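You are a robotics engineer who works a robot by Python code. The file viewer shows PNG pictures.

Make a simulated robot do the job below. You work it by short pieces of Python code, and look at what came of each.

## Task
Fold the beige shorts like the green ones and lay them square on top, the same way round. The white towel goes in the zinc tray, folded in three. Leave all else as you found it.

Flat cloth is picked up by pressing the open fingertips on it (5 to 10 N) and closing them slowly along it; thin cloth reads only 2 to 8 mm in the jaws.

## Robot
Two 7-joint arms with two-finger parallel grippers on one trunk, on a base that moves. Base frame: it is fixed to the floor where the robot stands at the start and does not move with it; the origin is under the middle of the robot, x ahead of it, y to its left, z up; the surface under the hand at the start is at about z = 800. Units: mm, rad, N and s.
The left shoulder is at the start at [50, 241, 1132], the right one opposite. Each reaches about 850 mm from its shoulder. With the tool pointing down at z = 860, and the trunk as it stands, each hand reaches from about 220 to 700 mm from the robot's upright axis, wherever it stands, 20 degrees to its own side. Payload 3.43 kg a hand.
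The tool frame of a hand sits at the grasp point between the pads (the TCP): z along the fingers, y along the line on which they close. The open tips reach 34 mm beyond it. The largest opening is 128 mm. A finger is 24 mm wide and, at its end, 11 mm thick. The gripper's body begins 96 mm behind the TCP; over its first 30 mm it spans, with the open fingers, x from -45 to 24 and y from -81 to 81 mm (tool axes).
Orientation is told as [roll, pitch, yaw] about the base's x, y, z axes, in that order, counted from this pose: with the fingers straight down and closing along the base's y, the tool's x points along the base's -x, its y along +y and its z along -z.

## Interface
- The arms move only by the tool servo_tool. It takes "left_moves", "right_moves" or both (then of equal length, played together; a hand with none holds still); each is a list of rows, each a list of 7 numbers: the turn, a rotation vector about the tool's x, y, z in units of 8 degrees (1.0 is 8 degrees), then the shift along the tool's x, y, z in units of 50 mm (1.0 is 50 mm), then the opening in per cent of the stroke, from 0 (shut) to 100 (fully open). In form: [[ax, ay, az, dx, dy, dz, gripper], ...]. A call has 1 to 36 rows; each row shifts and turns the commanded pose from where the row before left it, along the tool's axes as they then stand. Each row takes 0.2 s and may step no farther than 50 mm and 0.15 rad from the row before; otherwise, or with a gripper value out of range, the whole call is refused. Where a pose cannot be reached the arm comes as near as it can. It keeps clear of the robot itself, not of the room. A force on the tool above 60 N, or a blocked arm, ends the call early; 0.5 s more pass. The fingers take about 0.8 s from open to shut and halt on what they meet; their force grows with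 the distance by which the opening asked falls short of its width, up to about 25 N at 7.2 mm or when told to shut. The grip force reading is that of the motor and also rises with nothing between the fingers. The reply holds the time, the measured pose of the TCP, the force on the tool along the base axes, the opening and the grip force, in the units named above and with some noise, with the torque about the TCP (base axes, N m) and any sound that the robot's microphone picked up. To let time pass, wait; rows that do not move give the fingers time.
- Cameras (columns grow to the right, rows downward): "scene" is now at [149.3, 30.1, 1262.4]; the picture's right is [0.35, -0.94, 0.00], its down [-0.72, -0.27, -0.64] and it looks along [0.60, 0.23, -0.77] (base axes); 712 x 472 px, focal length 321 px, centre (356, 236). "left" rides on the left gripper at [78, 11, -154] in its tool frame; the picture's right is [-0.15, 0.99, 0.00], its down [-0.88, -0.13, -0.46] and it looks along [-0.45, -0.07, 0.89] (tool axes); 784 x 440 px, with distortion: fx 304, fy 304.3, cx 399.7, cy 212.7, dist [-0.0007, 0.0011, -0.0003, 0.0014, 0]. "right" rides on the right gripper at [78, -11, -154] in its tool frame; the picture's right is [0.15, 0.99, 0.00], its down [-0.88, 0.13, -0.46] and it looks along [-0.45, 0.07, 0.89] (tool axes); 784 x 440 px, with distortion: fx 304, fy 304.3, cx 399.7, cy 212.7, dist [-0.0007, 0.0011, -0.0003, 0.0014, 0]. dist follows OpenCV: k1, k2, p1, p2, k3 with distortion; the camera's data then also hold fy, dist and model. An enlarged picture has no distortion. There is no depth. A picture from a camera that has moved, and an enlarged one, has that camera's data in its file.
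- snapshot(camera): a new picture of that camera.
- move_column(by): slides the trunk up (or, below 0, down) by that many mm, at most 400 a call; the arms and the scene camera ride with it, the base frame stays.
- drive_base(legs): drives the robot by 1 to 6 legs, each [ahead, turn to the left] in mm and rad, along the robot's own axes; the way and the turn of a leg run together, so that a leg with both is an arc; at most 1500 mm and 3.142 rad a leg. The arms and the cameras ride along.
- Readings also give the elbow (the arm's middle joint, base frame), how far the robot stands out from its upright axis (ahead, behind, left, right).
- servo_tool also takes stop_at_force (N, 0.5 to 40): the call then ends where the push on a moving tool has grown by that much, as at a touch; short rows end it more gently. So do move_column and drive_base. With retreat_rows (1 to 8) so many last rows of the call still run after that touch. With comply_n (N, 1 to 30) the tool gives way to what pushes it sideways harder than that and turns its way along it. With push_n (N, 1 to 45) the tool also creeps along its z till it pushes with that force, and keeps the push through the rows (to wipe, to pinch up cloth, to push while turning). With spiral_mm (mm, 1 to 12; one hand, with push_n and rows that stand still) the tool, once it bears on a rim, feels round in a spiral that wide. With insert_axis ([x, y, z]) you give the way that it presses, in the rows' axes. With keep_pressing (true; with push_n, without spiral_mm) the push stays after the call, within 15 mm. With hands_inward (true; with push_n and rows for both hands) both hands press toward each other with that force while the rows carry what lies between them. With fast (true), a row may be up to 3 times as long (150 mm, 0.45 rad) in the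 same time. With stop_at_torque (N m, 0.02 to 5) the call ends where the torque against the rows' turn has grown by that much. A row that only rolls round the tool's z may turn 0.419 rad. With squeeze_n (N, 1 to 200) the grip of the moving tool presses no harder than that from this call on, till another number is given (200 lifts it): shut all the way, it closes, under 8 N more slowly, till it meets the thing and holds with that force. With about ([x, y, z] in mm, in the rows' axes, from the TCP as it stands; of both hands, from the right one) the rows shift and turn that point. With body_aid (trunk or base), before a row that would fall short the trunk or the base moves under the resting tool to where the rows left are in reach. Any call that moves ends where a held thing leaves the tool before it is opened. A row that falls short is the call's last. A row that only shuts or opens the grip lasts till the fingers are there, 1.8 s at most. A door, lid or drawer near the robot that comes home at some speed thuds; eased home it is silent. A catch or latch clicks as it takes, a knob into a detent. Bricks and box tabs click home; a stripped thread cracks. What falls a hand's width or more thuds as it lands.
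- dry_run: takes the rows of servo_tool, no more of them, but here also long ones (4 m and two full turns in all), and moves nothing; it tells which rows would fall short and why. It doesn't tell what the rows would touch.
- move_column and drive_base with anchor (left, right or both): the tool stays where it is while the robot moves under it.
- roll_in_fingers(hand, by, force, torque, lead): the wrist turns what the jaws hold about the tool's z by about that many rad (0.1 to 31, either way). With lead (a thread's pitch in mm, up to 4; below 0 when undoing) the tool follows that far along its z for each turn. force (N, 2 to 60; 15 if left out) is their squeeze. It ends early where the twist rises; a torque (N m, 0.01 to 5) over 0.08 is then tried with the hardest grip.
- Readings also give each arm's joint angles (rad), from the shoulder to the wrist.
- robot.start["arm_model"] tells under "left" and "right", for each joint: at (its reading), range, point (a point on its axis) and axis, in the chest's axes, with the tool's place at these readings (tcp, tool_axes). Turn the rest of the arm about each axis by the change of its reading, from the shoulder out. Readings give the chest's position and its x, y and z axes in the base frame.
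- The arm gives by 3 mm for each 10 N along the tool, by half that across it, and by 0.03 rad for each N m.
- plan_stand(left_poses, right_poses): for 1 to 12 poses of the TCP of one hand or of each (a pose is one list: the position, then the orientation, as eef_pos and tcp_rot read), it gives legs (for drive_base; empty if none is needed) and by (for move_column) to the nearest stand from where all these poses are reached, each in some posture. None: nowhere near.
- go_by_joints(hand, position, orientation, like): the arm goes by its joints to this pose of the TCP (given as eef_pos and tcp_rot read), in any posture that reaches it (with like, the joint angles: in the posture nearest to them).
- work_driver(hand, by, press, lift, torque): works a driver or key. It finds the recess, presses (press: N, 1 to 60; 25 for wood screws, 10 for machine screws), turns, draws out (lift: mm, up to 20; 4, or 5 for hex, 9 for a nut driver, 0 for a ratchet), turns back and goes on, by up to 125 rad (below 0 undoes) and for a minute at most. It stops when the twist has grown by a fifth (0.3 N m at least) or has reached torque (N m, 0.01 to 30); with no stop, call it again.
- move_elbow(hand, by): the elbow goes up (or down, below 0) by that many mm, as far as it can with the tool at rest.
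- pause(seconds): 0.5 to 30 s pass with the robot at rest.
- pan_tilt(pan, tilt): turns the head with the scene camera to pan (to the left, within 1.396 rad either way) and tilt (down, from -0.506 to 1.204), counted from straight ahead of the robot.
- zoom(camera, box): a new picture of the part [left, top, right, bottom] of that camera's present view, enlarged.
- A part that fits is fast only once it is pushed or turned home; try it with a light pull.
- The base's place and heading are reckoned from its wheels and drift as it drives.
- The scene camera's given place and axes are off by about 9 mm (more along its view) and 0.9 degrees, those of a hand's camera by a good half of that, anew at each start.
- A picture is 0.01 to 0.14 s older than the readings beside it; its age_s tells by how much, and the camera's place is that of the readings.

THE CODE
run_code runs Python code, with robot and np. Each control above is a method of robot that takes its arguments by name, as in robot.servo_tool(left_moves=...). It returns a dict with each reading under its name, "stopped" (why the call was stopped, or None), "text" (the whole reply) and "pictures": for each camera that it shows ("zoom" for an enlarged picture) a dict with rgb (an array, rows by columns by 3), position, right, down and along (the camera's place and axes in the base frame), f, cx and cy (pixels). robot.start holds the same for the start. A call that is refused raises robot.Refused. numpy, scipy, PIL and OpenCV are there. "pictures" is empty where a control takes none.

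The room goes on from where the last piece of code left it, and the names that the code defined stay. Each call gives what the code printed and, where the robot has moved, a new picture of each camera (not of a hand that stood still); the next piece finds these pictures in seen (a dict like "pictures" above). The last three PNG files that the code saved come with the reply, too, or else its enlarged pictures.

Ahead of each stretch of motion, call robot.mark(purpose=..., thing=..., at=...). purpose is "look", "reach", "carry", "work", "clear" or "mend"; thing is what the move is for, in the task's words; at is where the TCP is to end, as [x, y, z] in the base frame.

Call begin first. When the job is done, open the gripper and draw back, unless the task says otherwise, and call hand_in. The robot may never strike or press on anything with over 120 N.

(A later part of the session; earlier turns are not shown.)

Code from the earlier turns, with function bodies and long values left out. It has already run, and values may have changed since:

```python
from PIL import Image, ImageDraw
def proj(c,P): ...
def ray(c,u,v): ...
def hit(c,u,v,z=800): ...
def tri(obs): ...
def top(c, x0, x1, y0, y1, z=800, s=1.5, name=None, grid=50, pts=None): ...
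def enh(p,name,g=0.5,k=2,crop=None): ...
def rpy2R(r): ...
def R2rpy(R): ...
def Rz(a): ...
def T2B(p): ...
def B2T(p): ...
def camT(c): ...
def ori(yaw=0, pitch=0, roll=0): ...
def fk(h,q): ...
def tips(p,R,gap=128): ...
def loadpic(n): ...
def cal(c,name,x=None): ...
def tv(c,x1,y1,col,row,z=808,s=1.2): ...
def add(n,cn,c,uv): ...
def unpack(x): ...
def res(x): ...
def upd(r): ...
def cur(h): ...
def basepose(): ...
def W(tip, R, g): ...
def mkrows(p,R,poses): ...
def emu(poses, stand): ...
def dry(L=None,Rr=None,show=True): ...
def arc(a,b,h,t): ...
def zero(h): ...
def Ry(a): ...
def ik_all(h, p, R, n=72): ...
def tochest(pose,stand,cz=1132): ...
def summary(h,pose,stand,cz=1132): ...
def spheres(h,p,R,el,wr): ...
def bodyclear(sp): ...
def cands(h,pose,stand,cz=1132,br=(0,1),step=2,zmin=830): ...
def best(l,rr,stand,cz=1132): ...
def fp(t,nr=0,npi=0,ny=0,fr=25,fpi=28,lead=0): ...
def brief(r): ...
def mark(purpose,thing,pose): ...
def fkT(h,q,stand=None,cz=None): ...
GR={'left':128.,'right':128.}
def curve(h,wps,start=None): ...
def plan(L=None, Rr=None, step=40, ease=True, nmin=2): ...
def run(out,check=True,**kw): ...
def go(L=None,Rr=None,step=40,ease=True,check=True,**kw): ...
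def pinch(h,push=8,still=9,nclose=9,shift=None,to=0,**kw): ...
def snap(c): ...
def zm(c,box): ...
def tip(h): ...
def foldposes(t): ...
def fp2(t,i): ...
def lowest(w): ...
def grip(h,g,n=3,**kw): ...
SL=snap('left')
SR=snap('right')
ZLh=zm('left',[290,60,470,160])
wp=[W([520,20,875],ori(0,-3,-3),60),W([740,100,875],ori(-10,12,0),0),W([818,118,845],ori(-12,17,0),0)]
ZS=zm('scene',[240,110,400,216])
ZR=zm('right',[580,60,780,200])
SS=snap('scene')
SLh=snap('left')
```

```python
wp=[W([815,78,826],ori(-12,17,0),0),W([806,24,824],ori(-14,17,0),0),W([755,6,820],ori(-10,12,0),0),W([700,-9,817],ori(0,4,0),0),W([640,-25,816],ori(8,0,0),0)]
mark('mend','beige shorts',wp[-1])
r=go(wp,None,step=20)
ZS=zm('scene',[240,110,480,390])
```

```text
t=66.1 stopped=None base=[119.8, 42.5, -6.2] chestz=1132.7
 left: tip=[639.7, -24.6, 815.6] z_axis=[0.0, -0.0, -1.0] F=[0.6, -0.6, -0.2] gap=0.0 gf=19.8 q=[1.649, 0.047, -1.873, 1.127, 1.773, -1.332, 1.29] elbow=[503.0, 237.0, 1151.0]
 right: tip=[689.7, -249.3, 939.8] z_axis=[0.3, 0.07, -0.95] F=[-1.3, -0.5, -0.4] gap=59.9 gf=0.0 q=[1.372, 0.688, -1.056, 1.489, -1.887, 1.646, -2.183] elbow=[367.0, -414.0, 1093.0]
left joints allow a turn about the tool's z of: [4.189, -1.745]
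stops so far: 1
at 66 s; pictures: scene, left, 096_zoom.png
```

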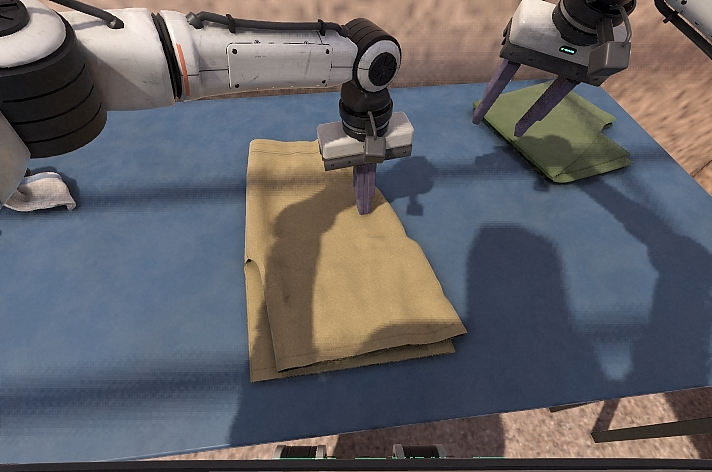

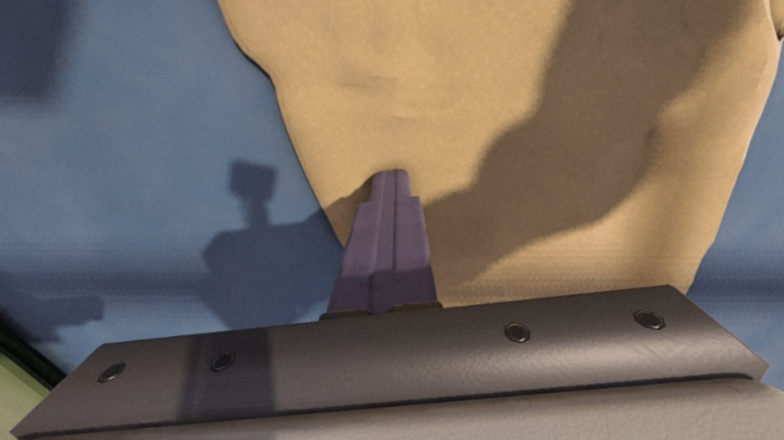

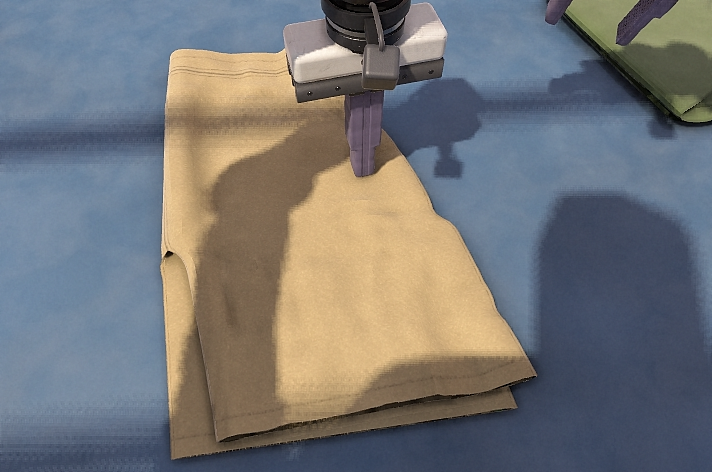

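```python
SS=snap('scene');SR=snap('right')
top(camT(SS),300,1080,-720,260,z=812,name='a.png',s=1.4)
top(camT(SR),560,1080,-720,260,z=820,name='b.png',s=1.4)
ZG=zm('scene',[470,70,650,190])
```

```text
at 66 s; pictures: a.png, b.png
```

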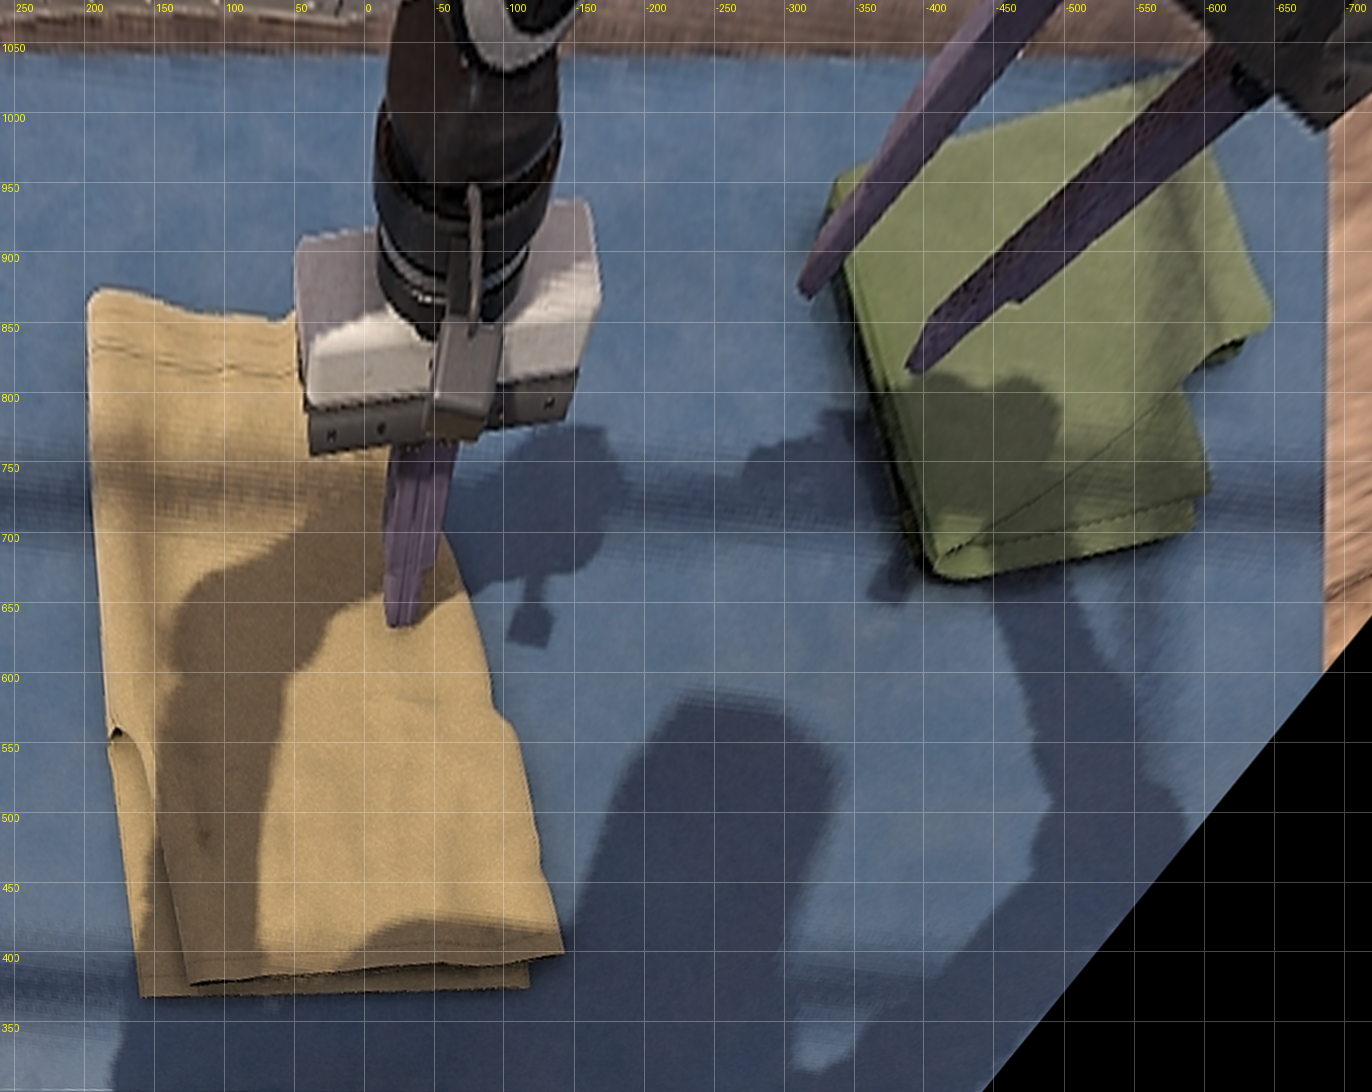

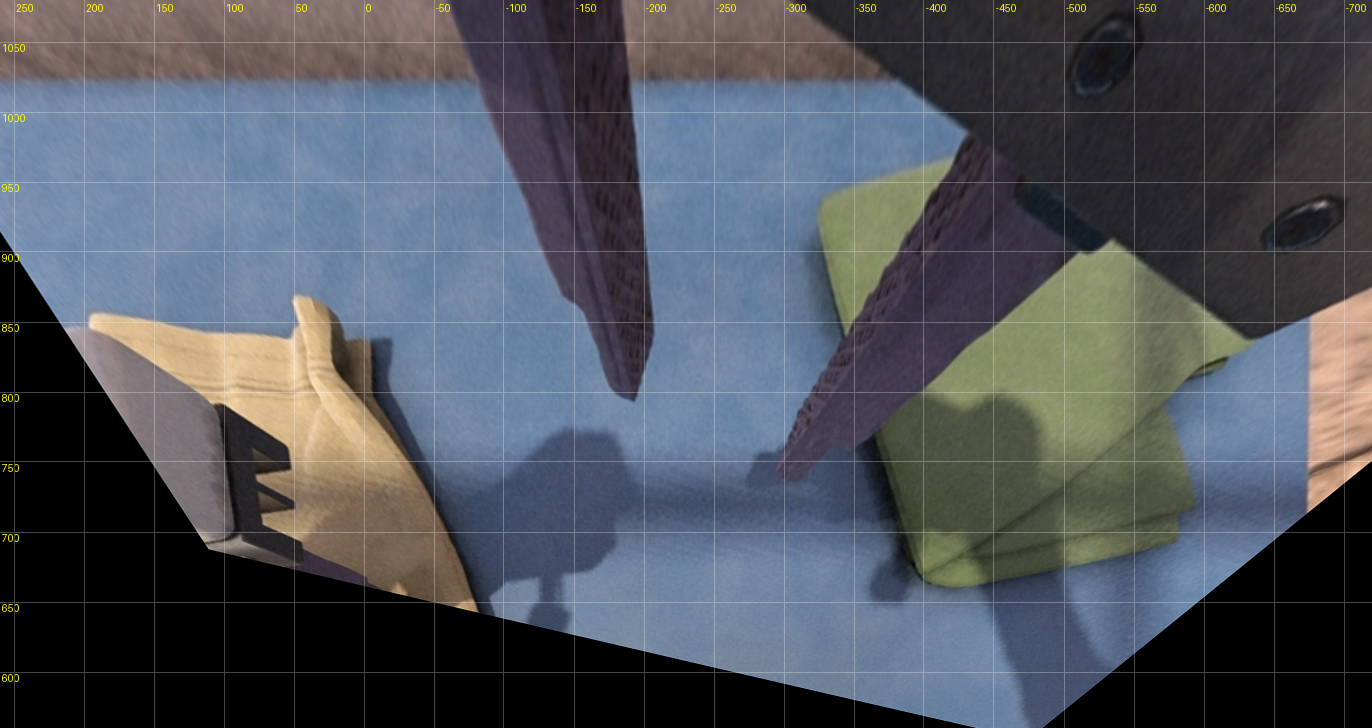

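```python
ZR=zm('right',[580,100,720,190]);ZG2=zm('right',[55,110,255,290]);ZG=zm('scene',[470,70,650,190])
```

```text
at 66 s; pictures: 101_zoom.png, 102_zoom.png, 103_zoom.png
```

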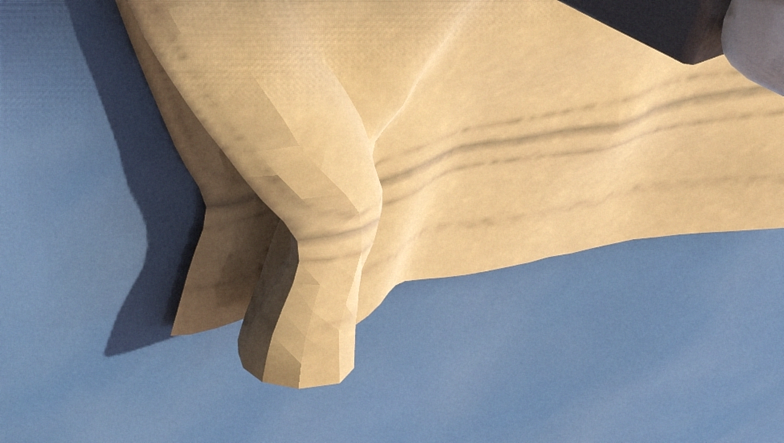

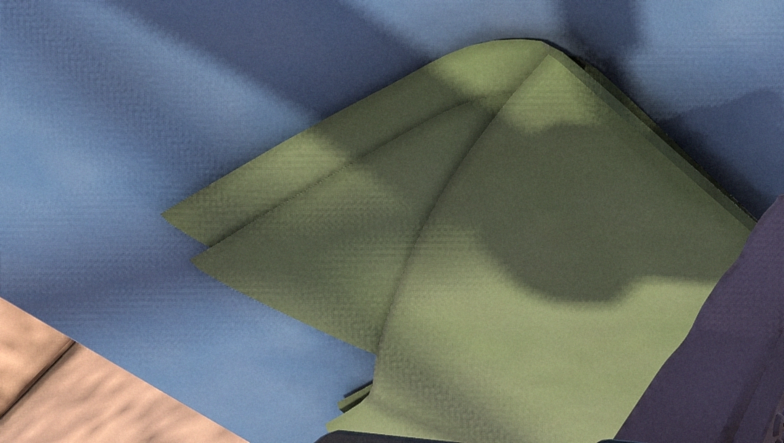

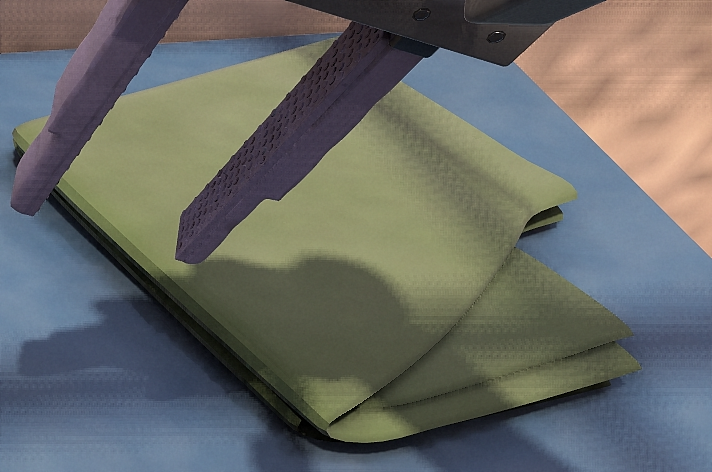

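```python
GR_=cal(loadpic('102_zoom'),'right');
for a,b in[((549,54),(330,424)),((163,214),(640,369)),((193,260),(634,334))]:
    p,e=tri([(ZG2,*a),(ZG,*b)]);print(B2T(p).round(1),np.round(e,1))
fa=np.radians(15);fv=np.array([np.cos(fa),np.sin(fa),0]);wv=np.array([np.sin(fa),-np.cos(fa),0])
gfar=np.array([938,-326,822.]);
pL=np.array([577,142,811.]);pR=np.array([585,-57,811.])
eL=gfar-43*fv+12*wv;eR=gfar-242*fv+12*wv
def lay(s,pl=30,prr=35,rl=35,rr=20):
    # s: 1 at first touch, 0 when laid down
    o=wv*275*s+np.array([0,0,25+225*s])
    return W(eL+o,ori(-165,-pl,rl),0),W(eR+o,ori(-165,-prr,rr),0)
pin=(W(pL,ori(-87.6,-22,0),0),W(pR,ori(-87.6,-32,0),0))
up=(W(pL+[0,0,290],ori(-87.6,-22,0),0),W(pR+[0,0,290],ori(-87.6,-32,0),0))
A=basepose()
for nm,pp in(('pin',pin),('up',up)): print(nm,best(*pp,A),summary('left',pp[0],A),'|',summary('right',pp[1],A))
for V0 in(-330,-380,-430):
  for hd in(-15,-25):
    for kw in(dict(),dict(pl=38,prr=45,rl=45,rr=30)):
      print(V0,hd,kw,[best(*lay(s,**kw),(120,V0,hd))[0] for s in(1,.75,.5,.25,0)])
```

```text
[ 669.3 -398.8  824.3] [0.6 0.6]
[ 694.7 -583.7  817.5] [0.2 0.2]
[ 716.3 -590.9  821.3] [0.8 0.8]
pin (45, np.int64(90), np.int64(20)) b0:85-145 b1:130-145 | b0:20-135 b1:20-135
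up (45, np.int64(130), np.int64(50)) b0:125-160 b1:125-160 | b0:50-125 b1:50-140
-330 -15 {} [-999, -999, 34, 34, 34]
-330 -15 {'pl': 38, 'prr': 45, 'rl': 45, 'rr': 30} [-999, -999, 36, 36, 36]
-330 -25 {} [-999, -999, 34, 34, 34]
-330 -25 {'pl': 38, 'prr': 45, 'rl': 45, 'rr': 30} [-999, 36, 36, 36, 36]
-380 -15 {} [-999, -999, 34, 34, 34]
-380 -15 {'pl': 38, 'prr': 45, 'rl': 45, 'rr': 30} [-999, 36, 36, 36, 36]
-380 -25 {} [-999, 34, 34, 34, -999]
-380 -25 {'pl': 38, 'prr': 45, 'rl': 45, 'rr': 30} [-999, 36, 36, 36, 36]
-430 -15 {} [-999, -999, 34, 34, 34]
-430 -15 {'pl': 38, 'prr': 45, 'rl': 45, 'rr': 30} [-999, 36, 36, 36, 36]
-430 -25 {} [-999, 34, 34, -999, -999]
-430 -25 {'pl': 38, 'prr': 45, 'rl': 45, 'rr': 30} [36, 36, 36, 36, -999]
at 66 s; pictures: none, as the robot has not moved
```

```python
def lay2(s,a,b):
    k=np.array(b)+(np.array(a)-np.array(b))*s;return lay(s,*k)
for cz in(1132,1200):
 for V0,hd in((-400,-25),(-440,-25),(-440,-15),(-480,-15)):
  for a,b in(((35,38,40,15),(28,38,20,10)),((42,45,38,15),(28,40,15,5))):
    print(cz,V0,hd,a,b,[best(*lay2(s,a,b),(120,V0,hd),cz)[0] for s in(1,.9,.75,.5,.25,0)])
```

```text
1132 -400 -25 (35, 38, 40, 15) (28, 38, 20, 10) [-999, 46, 44, 43, 43, 46]
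1132 -400 -25 (42, 45, 38, 15) (28, 40, 15, 5) [-999, 38, 39, 42, 46, 53]
1132 -440 -25 (35, 38, 40, 15) (28, 38, 20, 10) [47, 46, 44, 43, 43, -999]
1132 -440 -25 (42, 45, 38, 15) (28, 40, 15, 5) [38, 38, 39, 42, 46, -999]
1132 -440 -15 (35, 38, 40, 15) (28, 38, 20, 10) [-999, -999, 44, 43, 43, 46]
1132 -440 -15 (42, 45, 38, 15) (28, 40, 15, 5) [-999, -999, 39, 42, 46, 52]
1132 -480 -15 (35, 38, 40, 15) (28, 38, 20, 10) [-999, 46, 44, 43, 43, -999]
1132 -480 -15 (42, 45, 38, 15) (28, 40, 15, 5) [-999, 38, 39, 42, 46, 49]
1200 -400 -25 (35, 38, 40, 15) (28, 38, 20, 10) [47, 46, 44, 43, 43, 46]
1200 -400 -25 (42, 45, 38, 15) (28, 40, 15, 5) [38, 38, 39, 42, 46, 53]
1200 -440 -25 (35, 38, 40, 15) (28, 38, 20, 10) [47, 46, 44, 43, 43, -999]
1200 -440 -25 (42, 45, 38, 15) (28, 40, 15, 5) [38, 38, 39, 42, 46, -999]
1200 -440 -15 (35, 38, 40, 15) (28, 38, 20, 10) [-999, -999, 44, 43, 43, 46]
1200 -440 -15 (42, 45, 38, 15) (28, 40, 15, 5) [-999, -999, 39, 42, 46, 53]
1200 -480 -15 (35, 38, 40, 15) (28, 38, 20, 10) [-999, 46, 44, 43, 43, -999]
1200 -480 -15 (42, 45, 38, 15) (28, 40, 15, 5) [38, 38, 39, 42, 46, 50]
at 66 s; pictures: none, as the robot has not moved
```

```python
oL=ori(-88,-24,0);oR=ori(-88,-33,0)
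wl=[W([632,0,858],ori(-5,0,0),15),W([590,125,875],ori(-65,-16,0),55),W([577,151,834],oL,64)]
wr=[W([670,-225,932],ori(-32,5,8),60),W([605,-100,890],ori(-72,-24,2),64),W([584,-45,834],oR,64)]
mark('reach','beige shorts',wl[-1])
r=go(wl,wr)
if r:
    top(camT(snap('scene')),330,920,-180,260,z=812,name='a.png',s=1.8,pts=[[577+a,140] for a in(-38,38)]+[[584+a,-55] for a in(-38,38)])
```

```text
t=70.0 stopped=None base=[119.8, 42.5, -6.2] chestz=1132.2
 left: tip=[576.1, 150.1, 835.2] z_axis=[-0.02, 0.41, -0.91] F=[-1.2, 1.4, 1.5] gap=64.0 gf=0.1 q=[1.733, 0.293, -1.944, 1.59, 1.658, -1.665, -0.175] elbow=[500.0, 314.0, 1174.0]
 right: tip=[583.4, -45.2, 834.2] z_axis=[-0.02, 0.55, -0.84] F=[-1.0, -2.4, 1.4] gap=62.9 gf=0.0 q=[1.019, 0.553, -1.007, 1.597, -1.6, 1.424, -0.841] elbow=[361.0, -378.0, 999.0]
left joints allow a turn about the tool's z of: [2.793, -3.142]
right joints allow a turn about the tool's z of: [3.84, -2.094]
stops so far: 1
at 70 s; pictures: scene, right, left, a.png
```

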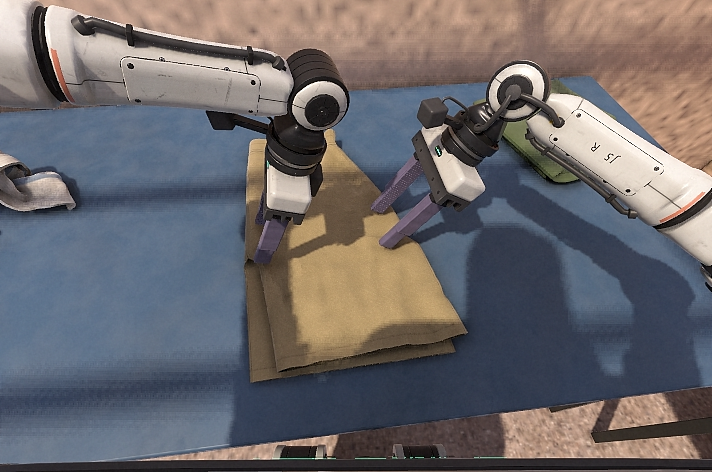

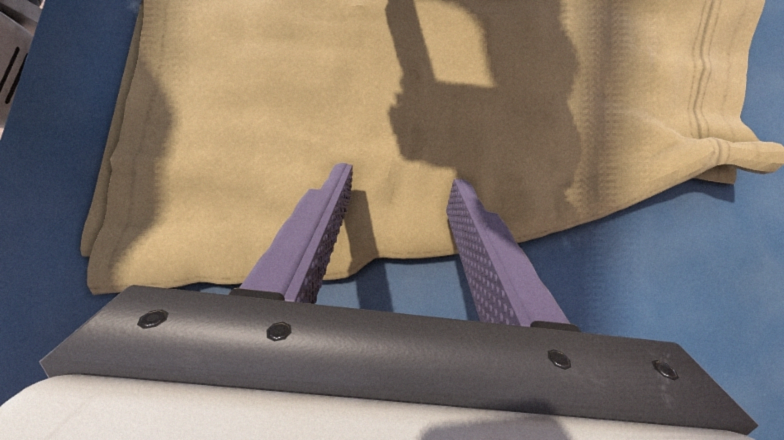

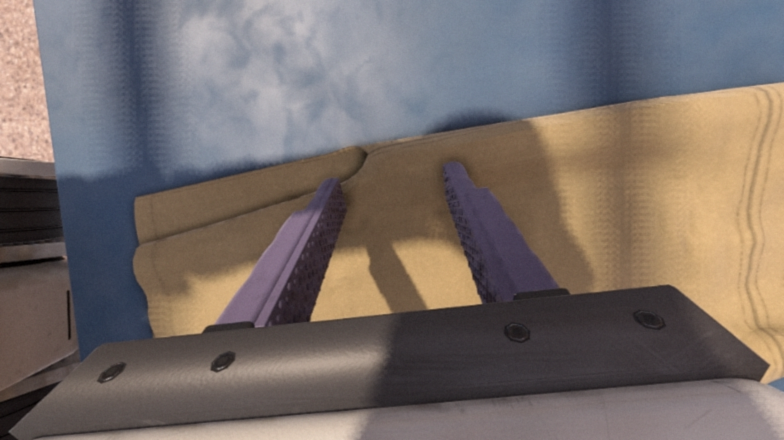

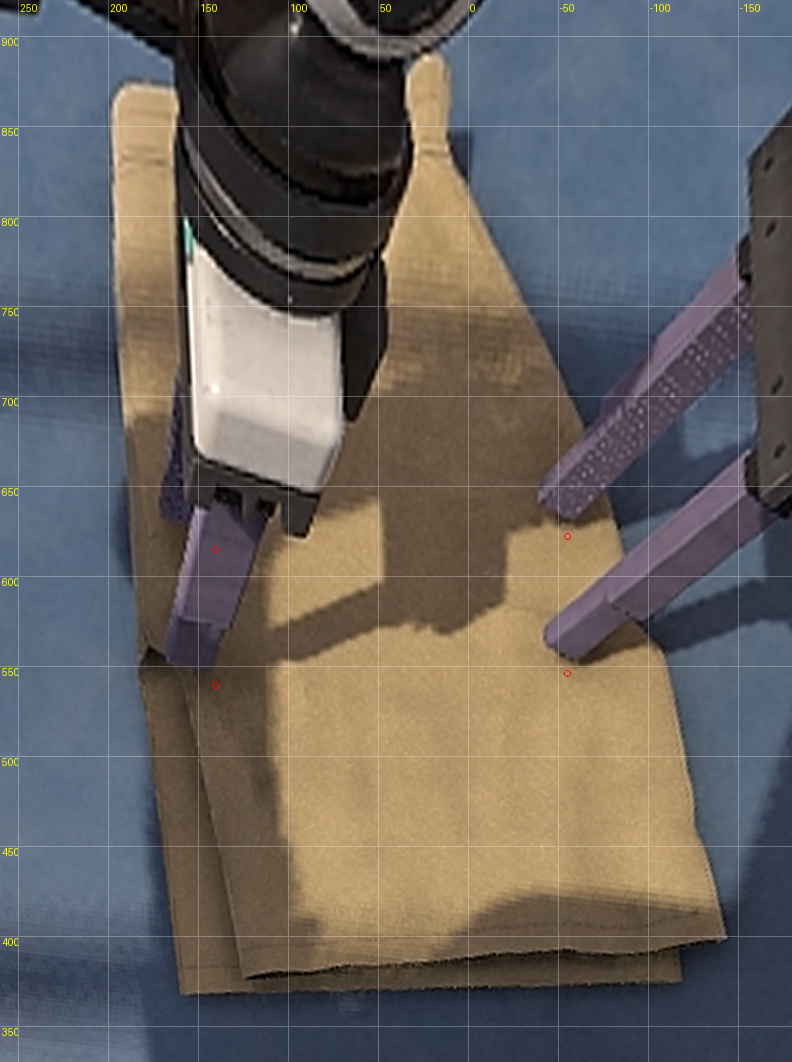

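```python
def pinch2(push=9,still=7,nclose=10,shift={},**kw):
    mv={};ax=[]
    for h in('left','right'):
        p,R=cur(h);g0=GR[h];rows=[];ax.append(R.T@[0,0,-1])
        for i in range(still):
            d=R.T@T2B(shift[h])/50/3 if (h in shift and i<3) else np.zeros(3)
            rows.append([0,0,0,*map(float,d),g0/1.28])
        rows+=[[0,0,0,0,0,0,float(g/1.28)] for g in np.linspace(g0,16,nclose+1)[1:]]+[[0,0,0,0,0,0,0]]*3
        mv[h+'_moves']=rows
    a=np.mean(ax,0);a/=np.linalg.norm(a)
    r=robot.servo_tool(**mv,push_n=push,insert_axis=[float(v) for v in a],**kw);GR['left']=GR['right']=0
    return brief(r)
mark('work','beige shorts',W([577,151,812],oL,0))
r=pinch2(shift={'left':[1,0,-14],'right':[1,0,-12]},squeeze_n=16)
ZS=zm('scene',[220,110,480,390])
```

```text
t=75.4 stopped=None base=[119.8, 42.5, -6.2] chestz=1132.3
 left: tip=[578.4, 148.0, 809.4] z_axis=[-0.02, 0.41, -0.91] F=[1.9, 0.8, 7.0] gap=12.7 gf=14.3 q=[1.679, 0.278, -1.958, 1.559, 1.613, -1.632, -0.164] elbow=[502.0, 308.0, 1157.0]
 right: tip=[586.4, -43.6, 810.5] z_axis=[-0.02, 0.55, -0.83] F=[0.4, -0.9, 8.5] gap=8.7 gf=14.4 q=[0.986, 0.546, -1.026, 1.567, -1.627, 1.379, -0.881] elbow=[357.0, -376.0, 989.0]
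left joints allow a turn about the tool's z of: [2.793, -3.142]
right joints allow a turn about the tool's z of: [3.84, -2.094]
stops so far: 1
at 75 s; pictures: scene, right, left, 109_zoom.png
```

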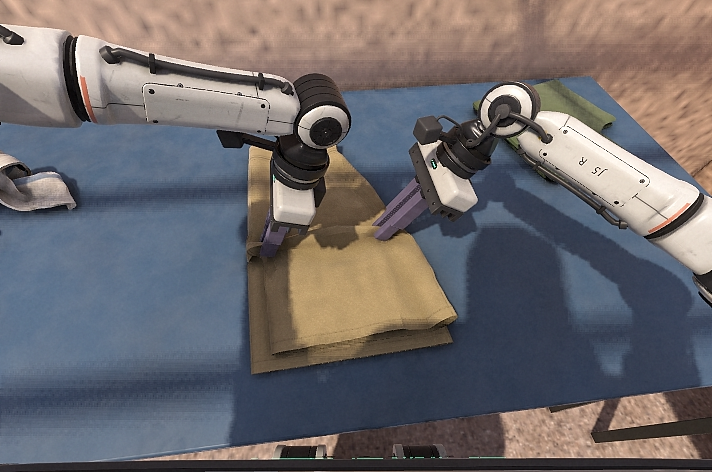

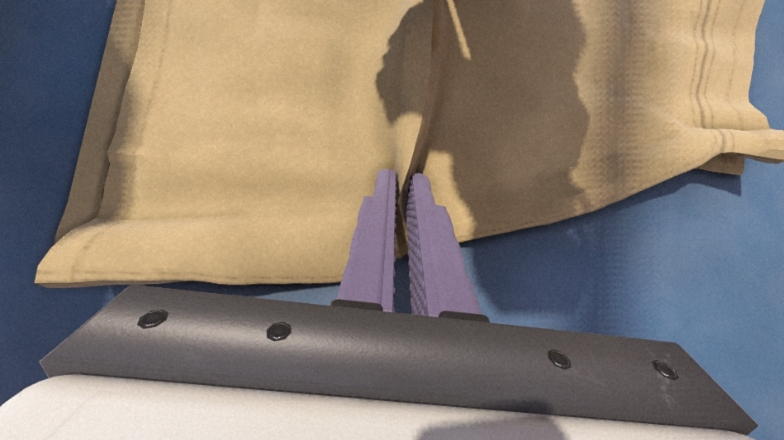

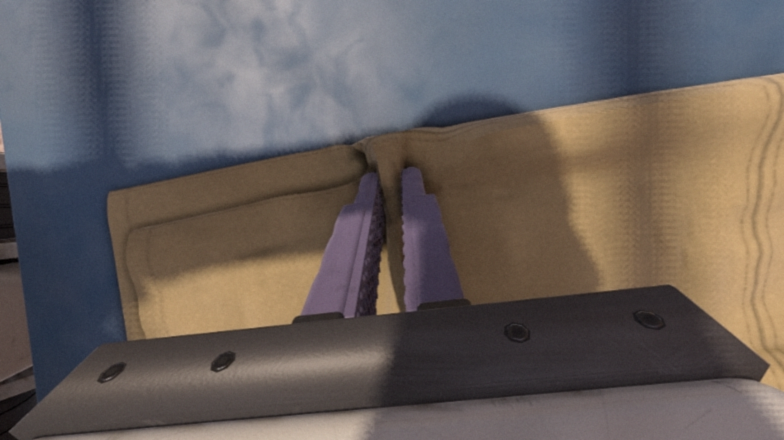

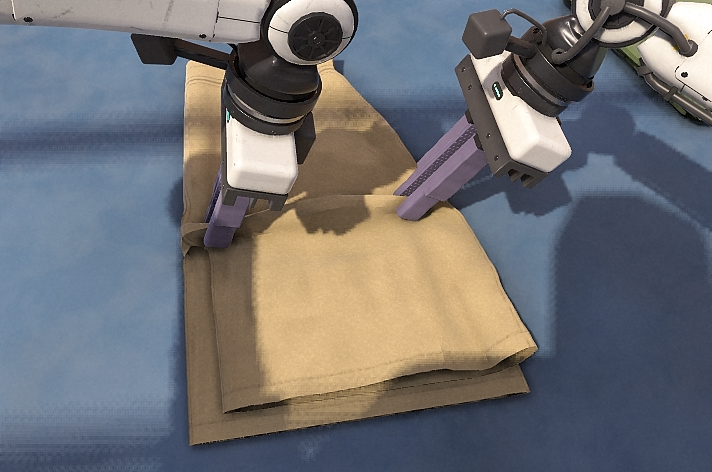

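```python
tL,tR=tip('left'),tip('right')
mark('work','beige shorts',W(tL+[0,0,100],oL,0))
r=go([W(tL+[0,0,100],oL,0)],[W(tR+[0,-2,100],oR,0)],step=20)
ZS=zm('scene',[220,110,480,390])
```

```text
t=77.3 stopped=None base=[119.8, 42.5, -6.2] chestz=1132.0
 left: tip=[578.2, 148.6, 906.4] z_axis=[-0.02, 0.41, -0.91] F=[-0.7, -1.4, 0.6] gap=7.6 gf=13.9 q=[1.84, 0.314, -1.855, 1.59, 1.745, -1.789, -0.211] elbow=[493.0, 319.0, 1206.0]
 right: tip=[584.8, -45.4, 905.4] z_axis=[-0.03, 0.54, -0.84] F=[-1.7, 1.1, -1.1] gap=8.5 gf=13.3 q=[1.154, 0.539, -0.969, 1.613, -1.524, 1.541, -0.754] elbow=[379.0, -377.0, 1031.0]
left joints allow a turn about the tool's z of: [2.793, -3.491]
right joints allow a turn about the tool's z of: [3.665, -2.094]
stops so far: 1
at 77 s; pictures: scene, right, left, 113_zoom.png
```

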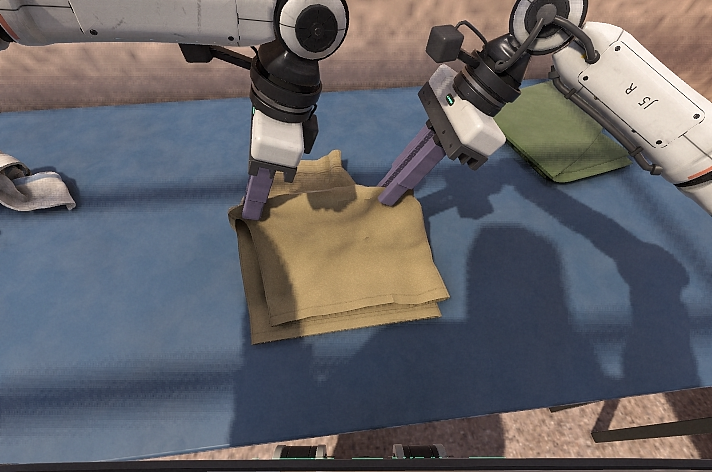

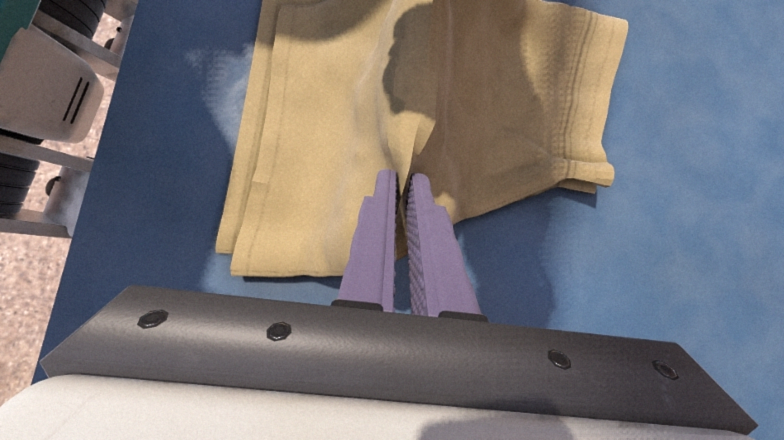

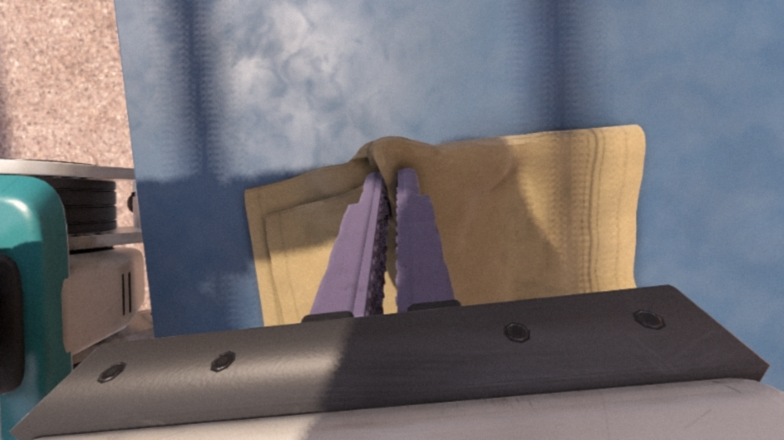

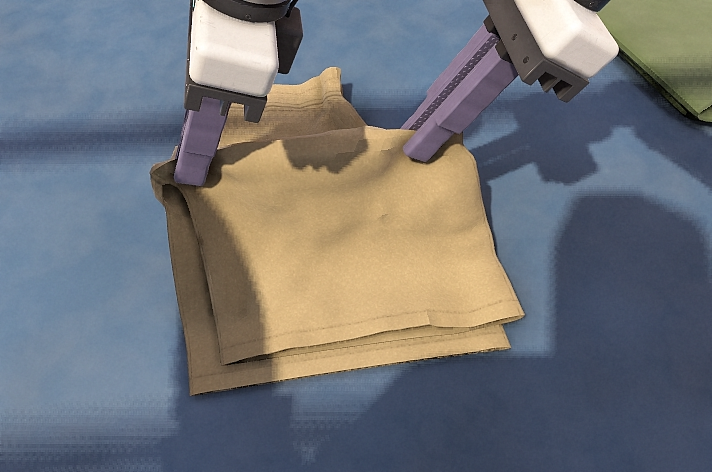

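```python
SR=snap('right');SS=snap('scene')
for n,c,uv in[('low hem R',SR,(217,251)),('up hem R',SR,(231,274)),('low waist R',SR,(597,193)),('low hem L',SS,(253,344)),('low hem R',SS,(441,317))]: print(n,B2T(hit(c,*uv,806)).round())
ZR=zm('right',[300,140,540,300])
```

```text
low hem R [ 431. -115.  806.]
up hem R [ 448. -134.  806.]
low waist R [790.   3. 806.]
low hem L [419. 161. 806.]
low hem R [ 427. -114.  806.]
at 77 s; pictures: 117_zoom.png
```

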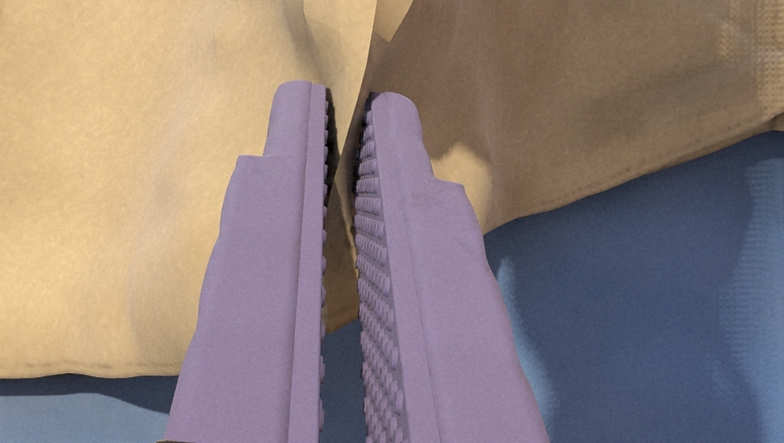

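```python
mark('work','beige shorts',W(tL+[0,0,190],oL,0))
r=brief(robot.move_column(by=85))
ZS=zm('scene',[200,110,480,390])
```

```text
t=79.0 stopped=None base=[119.9, 42.5, -6.2] chestz=1216.6
 left: tip=[578.2, 148.1, 990.1] z_axis=[-0.02, 0.4, -0.91] F=[-1.5, -0.5, 1.1] gap=7.6 gf=14.2 q=[1.843, 0.316, -1.859, 1.595, 1.749, -1.78, -0.213] elbow=[493.0, 320.0, 1292.0]
 right: tip=[585.2, -45.5, 988.6] z_axis=[-0.03, 0.54, -0.84] F=[-1.4, -0.1, -1.5] gap=8.5 gf=14.1 q=[1.148, 0.538, -0.963, 1.611, -1.527, 1.541, -0.756] elbow=[379.0, -376.0, 1114.0]
stops so far: 1
at 79 s; pictures: scene, right, left, 119_zoom.png
```

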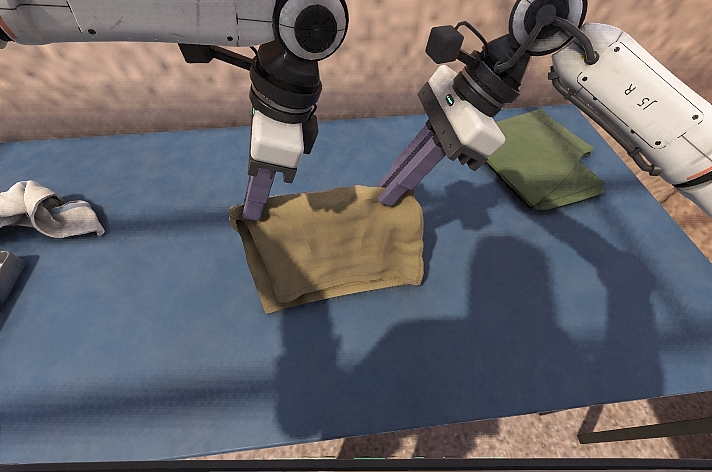

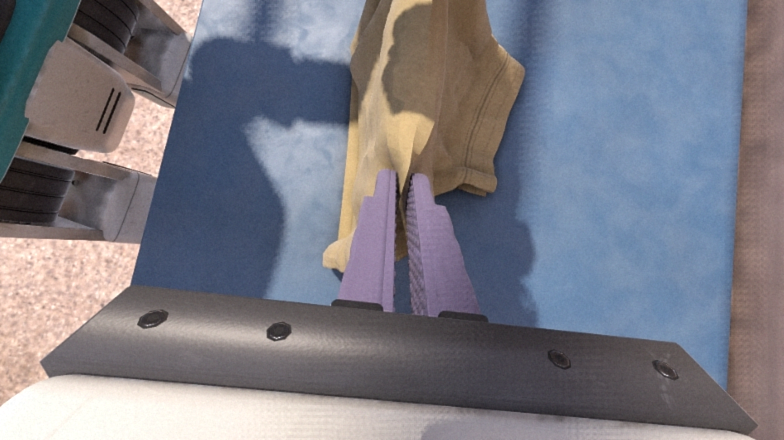

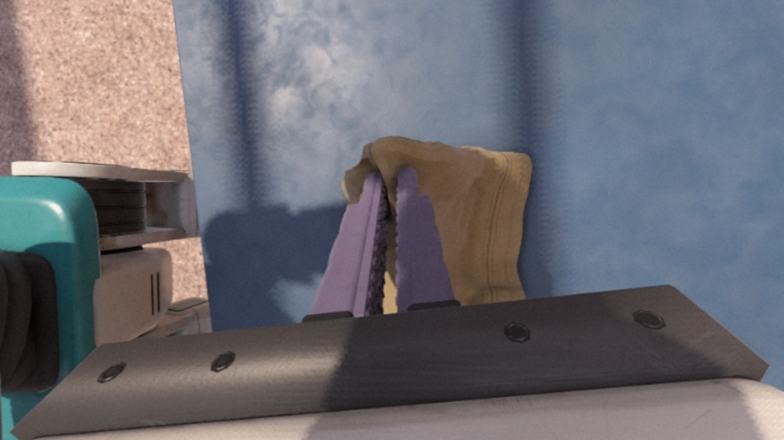

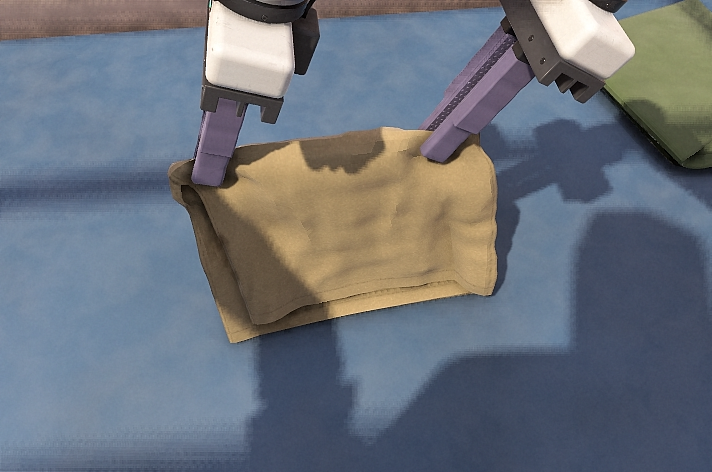

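```python
mark('work','beige shorts',W([580,148,1112],oL,0))
r=go([W([585,148,1112],oL,0)],[W([592,-47,1112],oR,0)],step=25)
ZS=zm('scene',[190,60,480,330])
```

```text
t=81.2 stopped=None base=[119.8, 42.5, -6.2] chestz=1216.8
 left: tip=[584.5, 148.2, 1112.8] z_axis=[-0.01, 0.41, -0.91] F=[-1.5, -2.9, 0.6] gap=7.6 gf=14.1 q=[2.203, 0.246, -1.995, 1.468, 2.047, -1.817, -0.393] elbow=[451.0, 305.0, 1390.0]
 right: tip=[591.7, -46.7, 1112.8] z_axis=[-0.02, 0.54, -0.84] F=[-0.9, 2.0, -2.6] gap=8.5 gf=13.4 q=[1.389, 0.471, -0.883, 1.51, -1.396, 1.719, -0.654] elbow=[406.0, -362.0, 1178.0]
left joints allow a turn about the tool's z of: [2.618, -3.665]
right joints allow a turn about the tool's z of: [3.665, -2.269]
stops so far: 1
at 81 s; pictures: scene, right, left, 123_zoom.png
```

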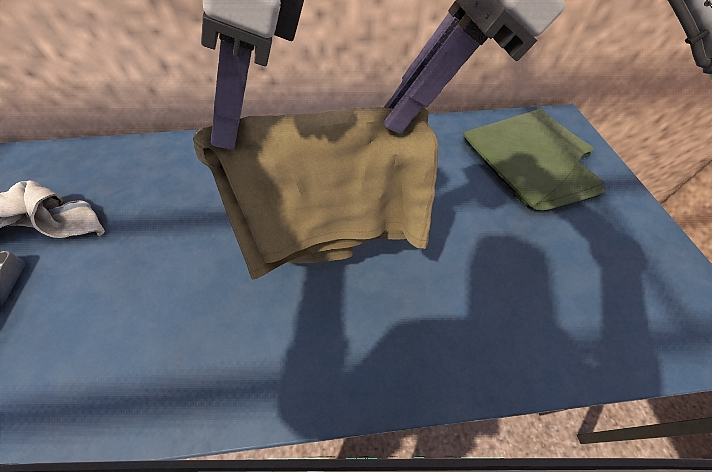

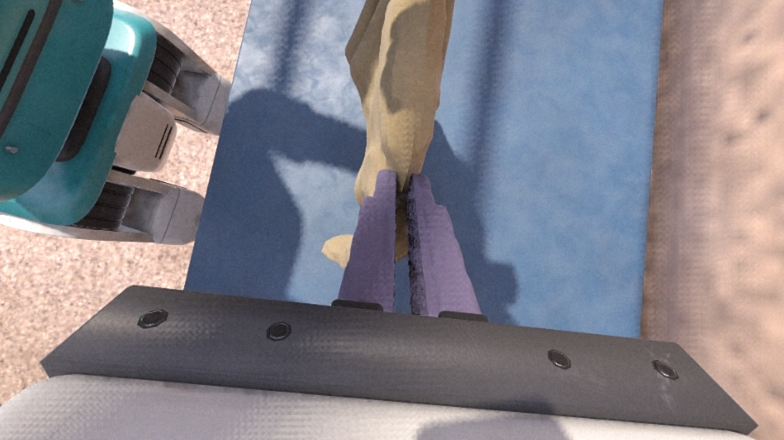

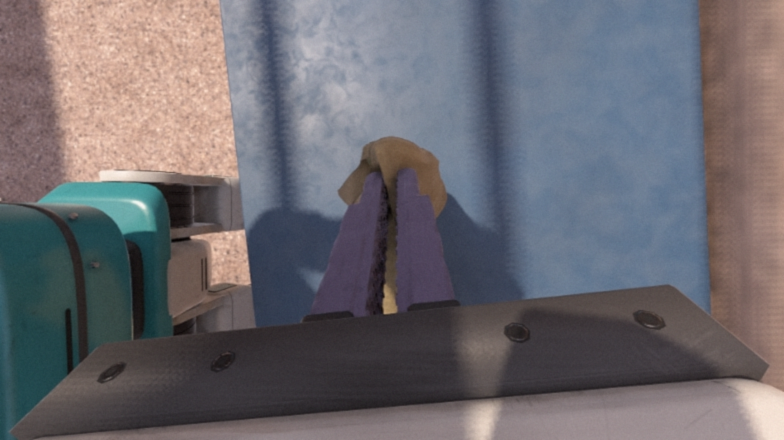

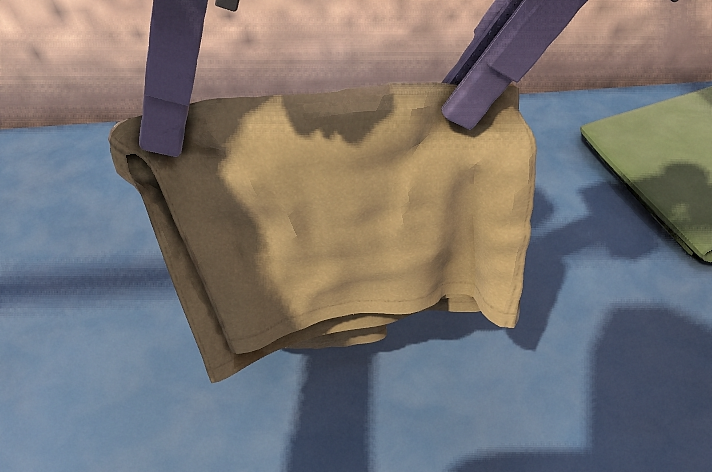

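```python
def simlegs(legs,s=None):
    u,v,a=s or basepose();a=np.radians(a);o=[]
    for d,t in legs:
        c=d*np.sinc(t/2/np.pi);u+=c*np.cos(a+t/2);v+=c*np.sin(a+t/2);a+=t;o.append((round(u),round(v),round(np.degrees(a),1)))
    return o
legs=[[-130,float(np.radians(-80))],[465,0.],[85,float(np.radians(61))]]
print(simlegs(legs))
mark('carry','beige shorts',lay(1)[0])
r=brief(robot.drive_base(legs=legs))
r=brief(robot.pan_tilt(pan=0.3,tilt=0.72))
```

```text
[(37, 129, np.float64(-86.2)), (67, -335, np.float64(-86.2)), (113, -402, np.float64(-25.2))]
t=90.6 stopped=None base=[95.2, -398.8, -26.8] chestz=1216.9
 left: tip=[567.6, -459.1, 1112.3] z_axis=[0.13, 0.39, -0.91] F=[-2.7, 0.8, 0.6] gap=6.4 gf=13.9 q=[2.196, 0.243, -1.991, 1.464, 2.046, -1.822, -0.394] elbow=[498.0, -267.0, 1389.0]
 right: tip=[506.9, -644.2, 1112.9] z_axis=[0.17, 0.52, -0.84] F=[-0.4, -1.3, 0.4] gap=6.9 gf=13.6 q=[1.389, 0.473, -0.883, 1.513, -1.398, 1.716, -0.653] elbow=[223.0, -875.0, 1178.0]
stops so far: 1
t=91.9 stopped=None base=[95.2, -398.8, -26.8] chestz=1216.9
 left: tip=[567.6, -459.3, 1112.0] z_axis=[0.13, 0.39, -0.91] F=[-2.7, 1.0, 0.2] gap=6.4 gf=14.0 q=[2.196, 0.243, -1.991, 1.463, 2.046, -1.822, -0.394] elbow=[498.0, -267.0, 1389.0]
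 right: tip=[506.8, -644.1, 1113.0] z_axis=[0.17, 0.52, -0.84] F=[-0.5, -1.3, 0.4] gap=6.9 gf=13.8 q=[1.389, 0.473, -0.883, 1.513, -1.398, 1.716, -0.653] elbow=[223.0, -875.0, 1178.0]
stops so far: 1
at 92 s; pictures: scene, right, left
```

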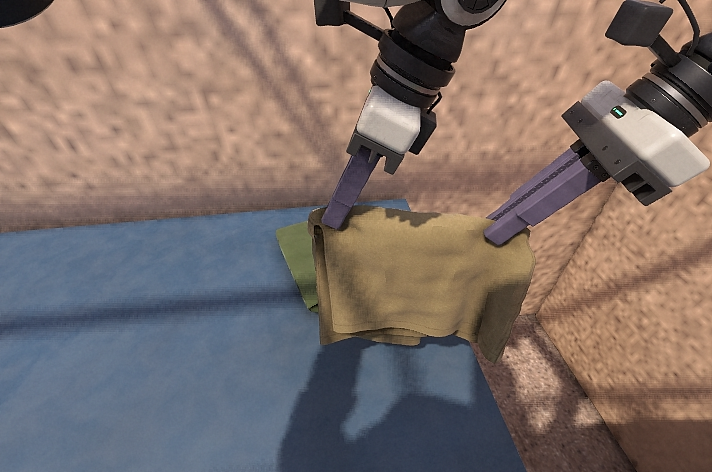

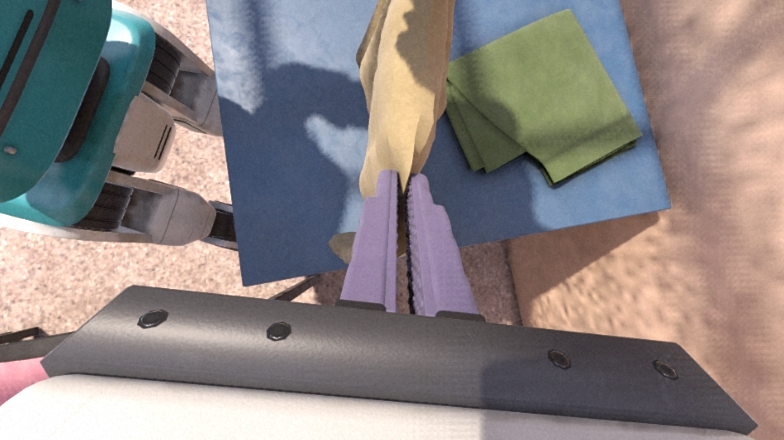

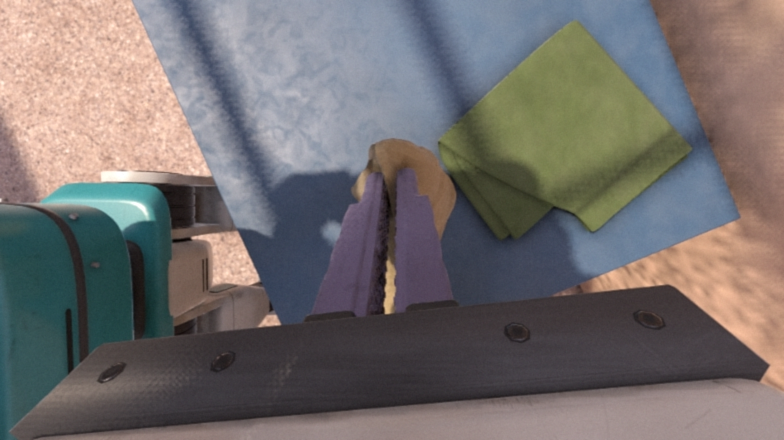

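```python
ZL=zm('left',[420,0,760,260]);ZR=zm('right',[420,0,700,220])
top(camT(ZL),620,1080,-720,-260,z=822,name='a.png',s=2)
top(camT(ZR),620,1080,-720,-260,z=822,name='b.png',s=2)
SL=snap('left');SR=snap('right')
for n,a,b in[('fold far',(577,21),(570,9)),('waist far',(692,149),(641,136)),('waist near',(595,231),(553,183)),('table corner',(739,216),(670,208))]:
    p,e=tri([(SL,*a),(SR,*b)]);print(n,B2T(p).round(1),np.round(e,1))
print([B2T(hit(SR,*uv,803)).round() for uv in[(244,286),(207,5),(670,208),(621,5)]],[B2T(hit(SL,*uv,803)).round() for uv in[(137,3),(275,315),(739,216),(652,3)]])
ZS=zm('scene',[290,180,560,380])
```

```text
fold far [ 898.2 -342.2  832.6] [1.1 1.1]
waist far [ 977.6 -586.5  821.6] [1. 1.]
waist near [ 799.8 -638.5  821.4] [1.1 1.1]
table corner [1024.4 -722.5  792.4] [1.8 1.8]
[array([ 269., -702.,  803.]), array([ 282., -226.,  803.]), array([1016., -722.,  803.]), array([1029., -328.,  803.])] [array([290.,  29., 803.]), array([ 264., -550.,  803.]), array([1013., -716.,  803.]), array([1025., -361.,  803.])]
at 94 s; pictures: a.png, b.png
```

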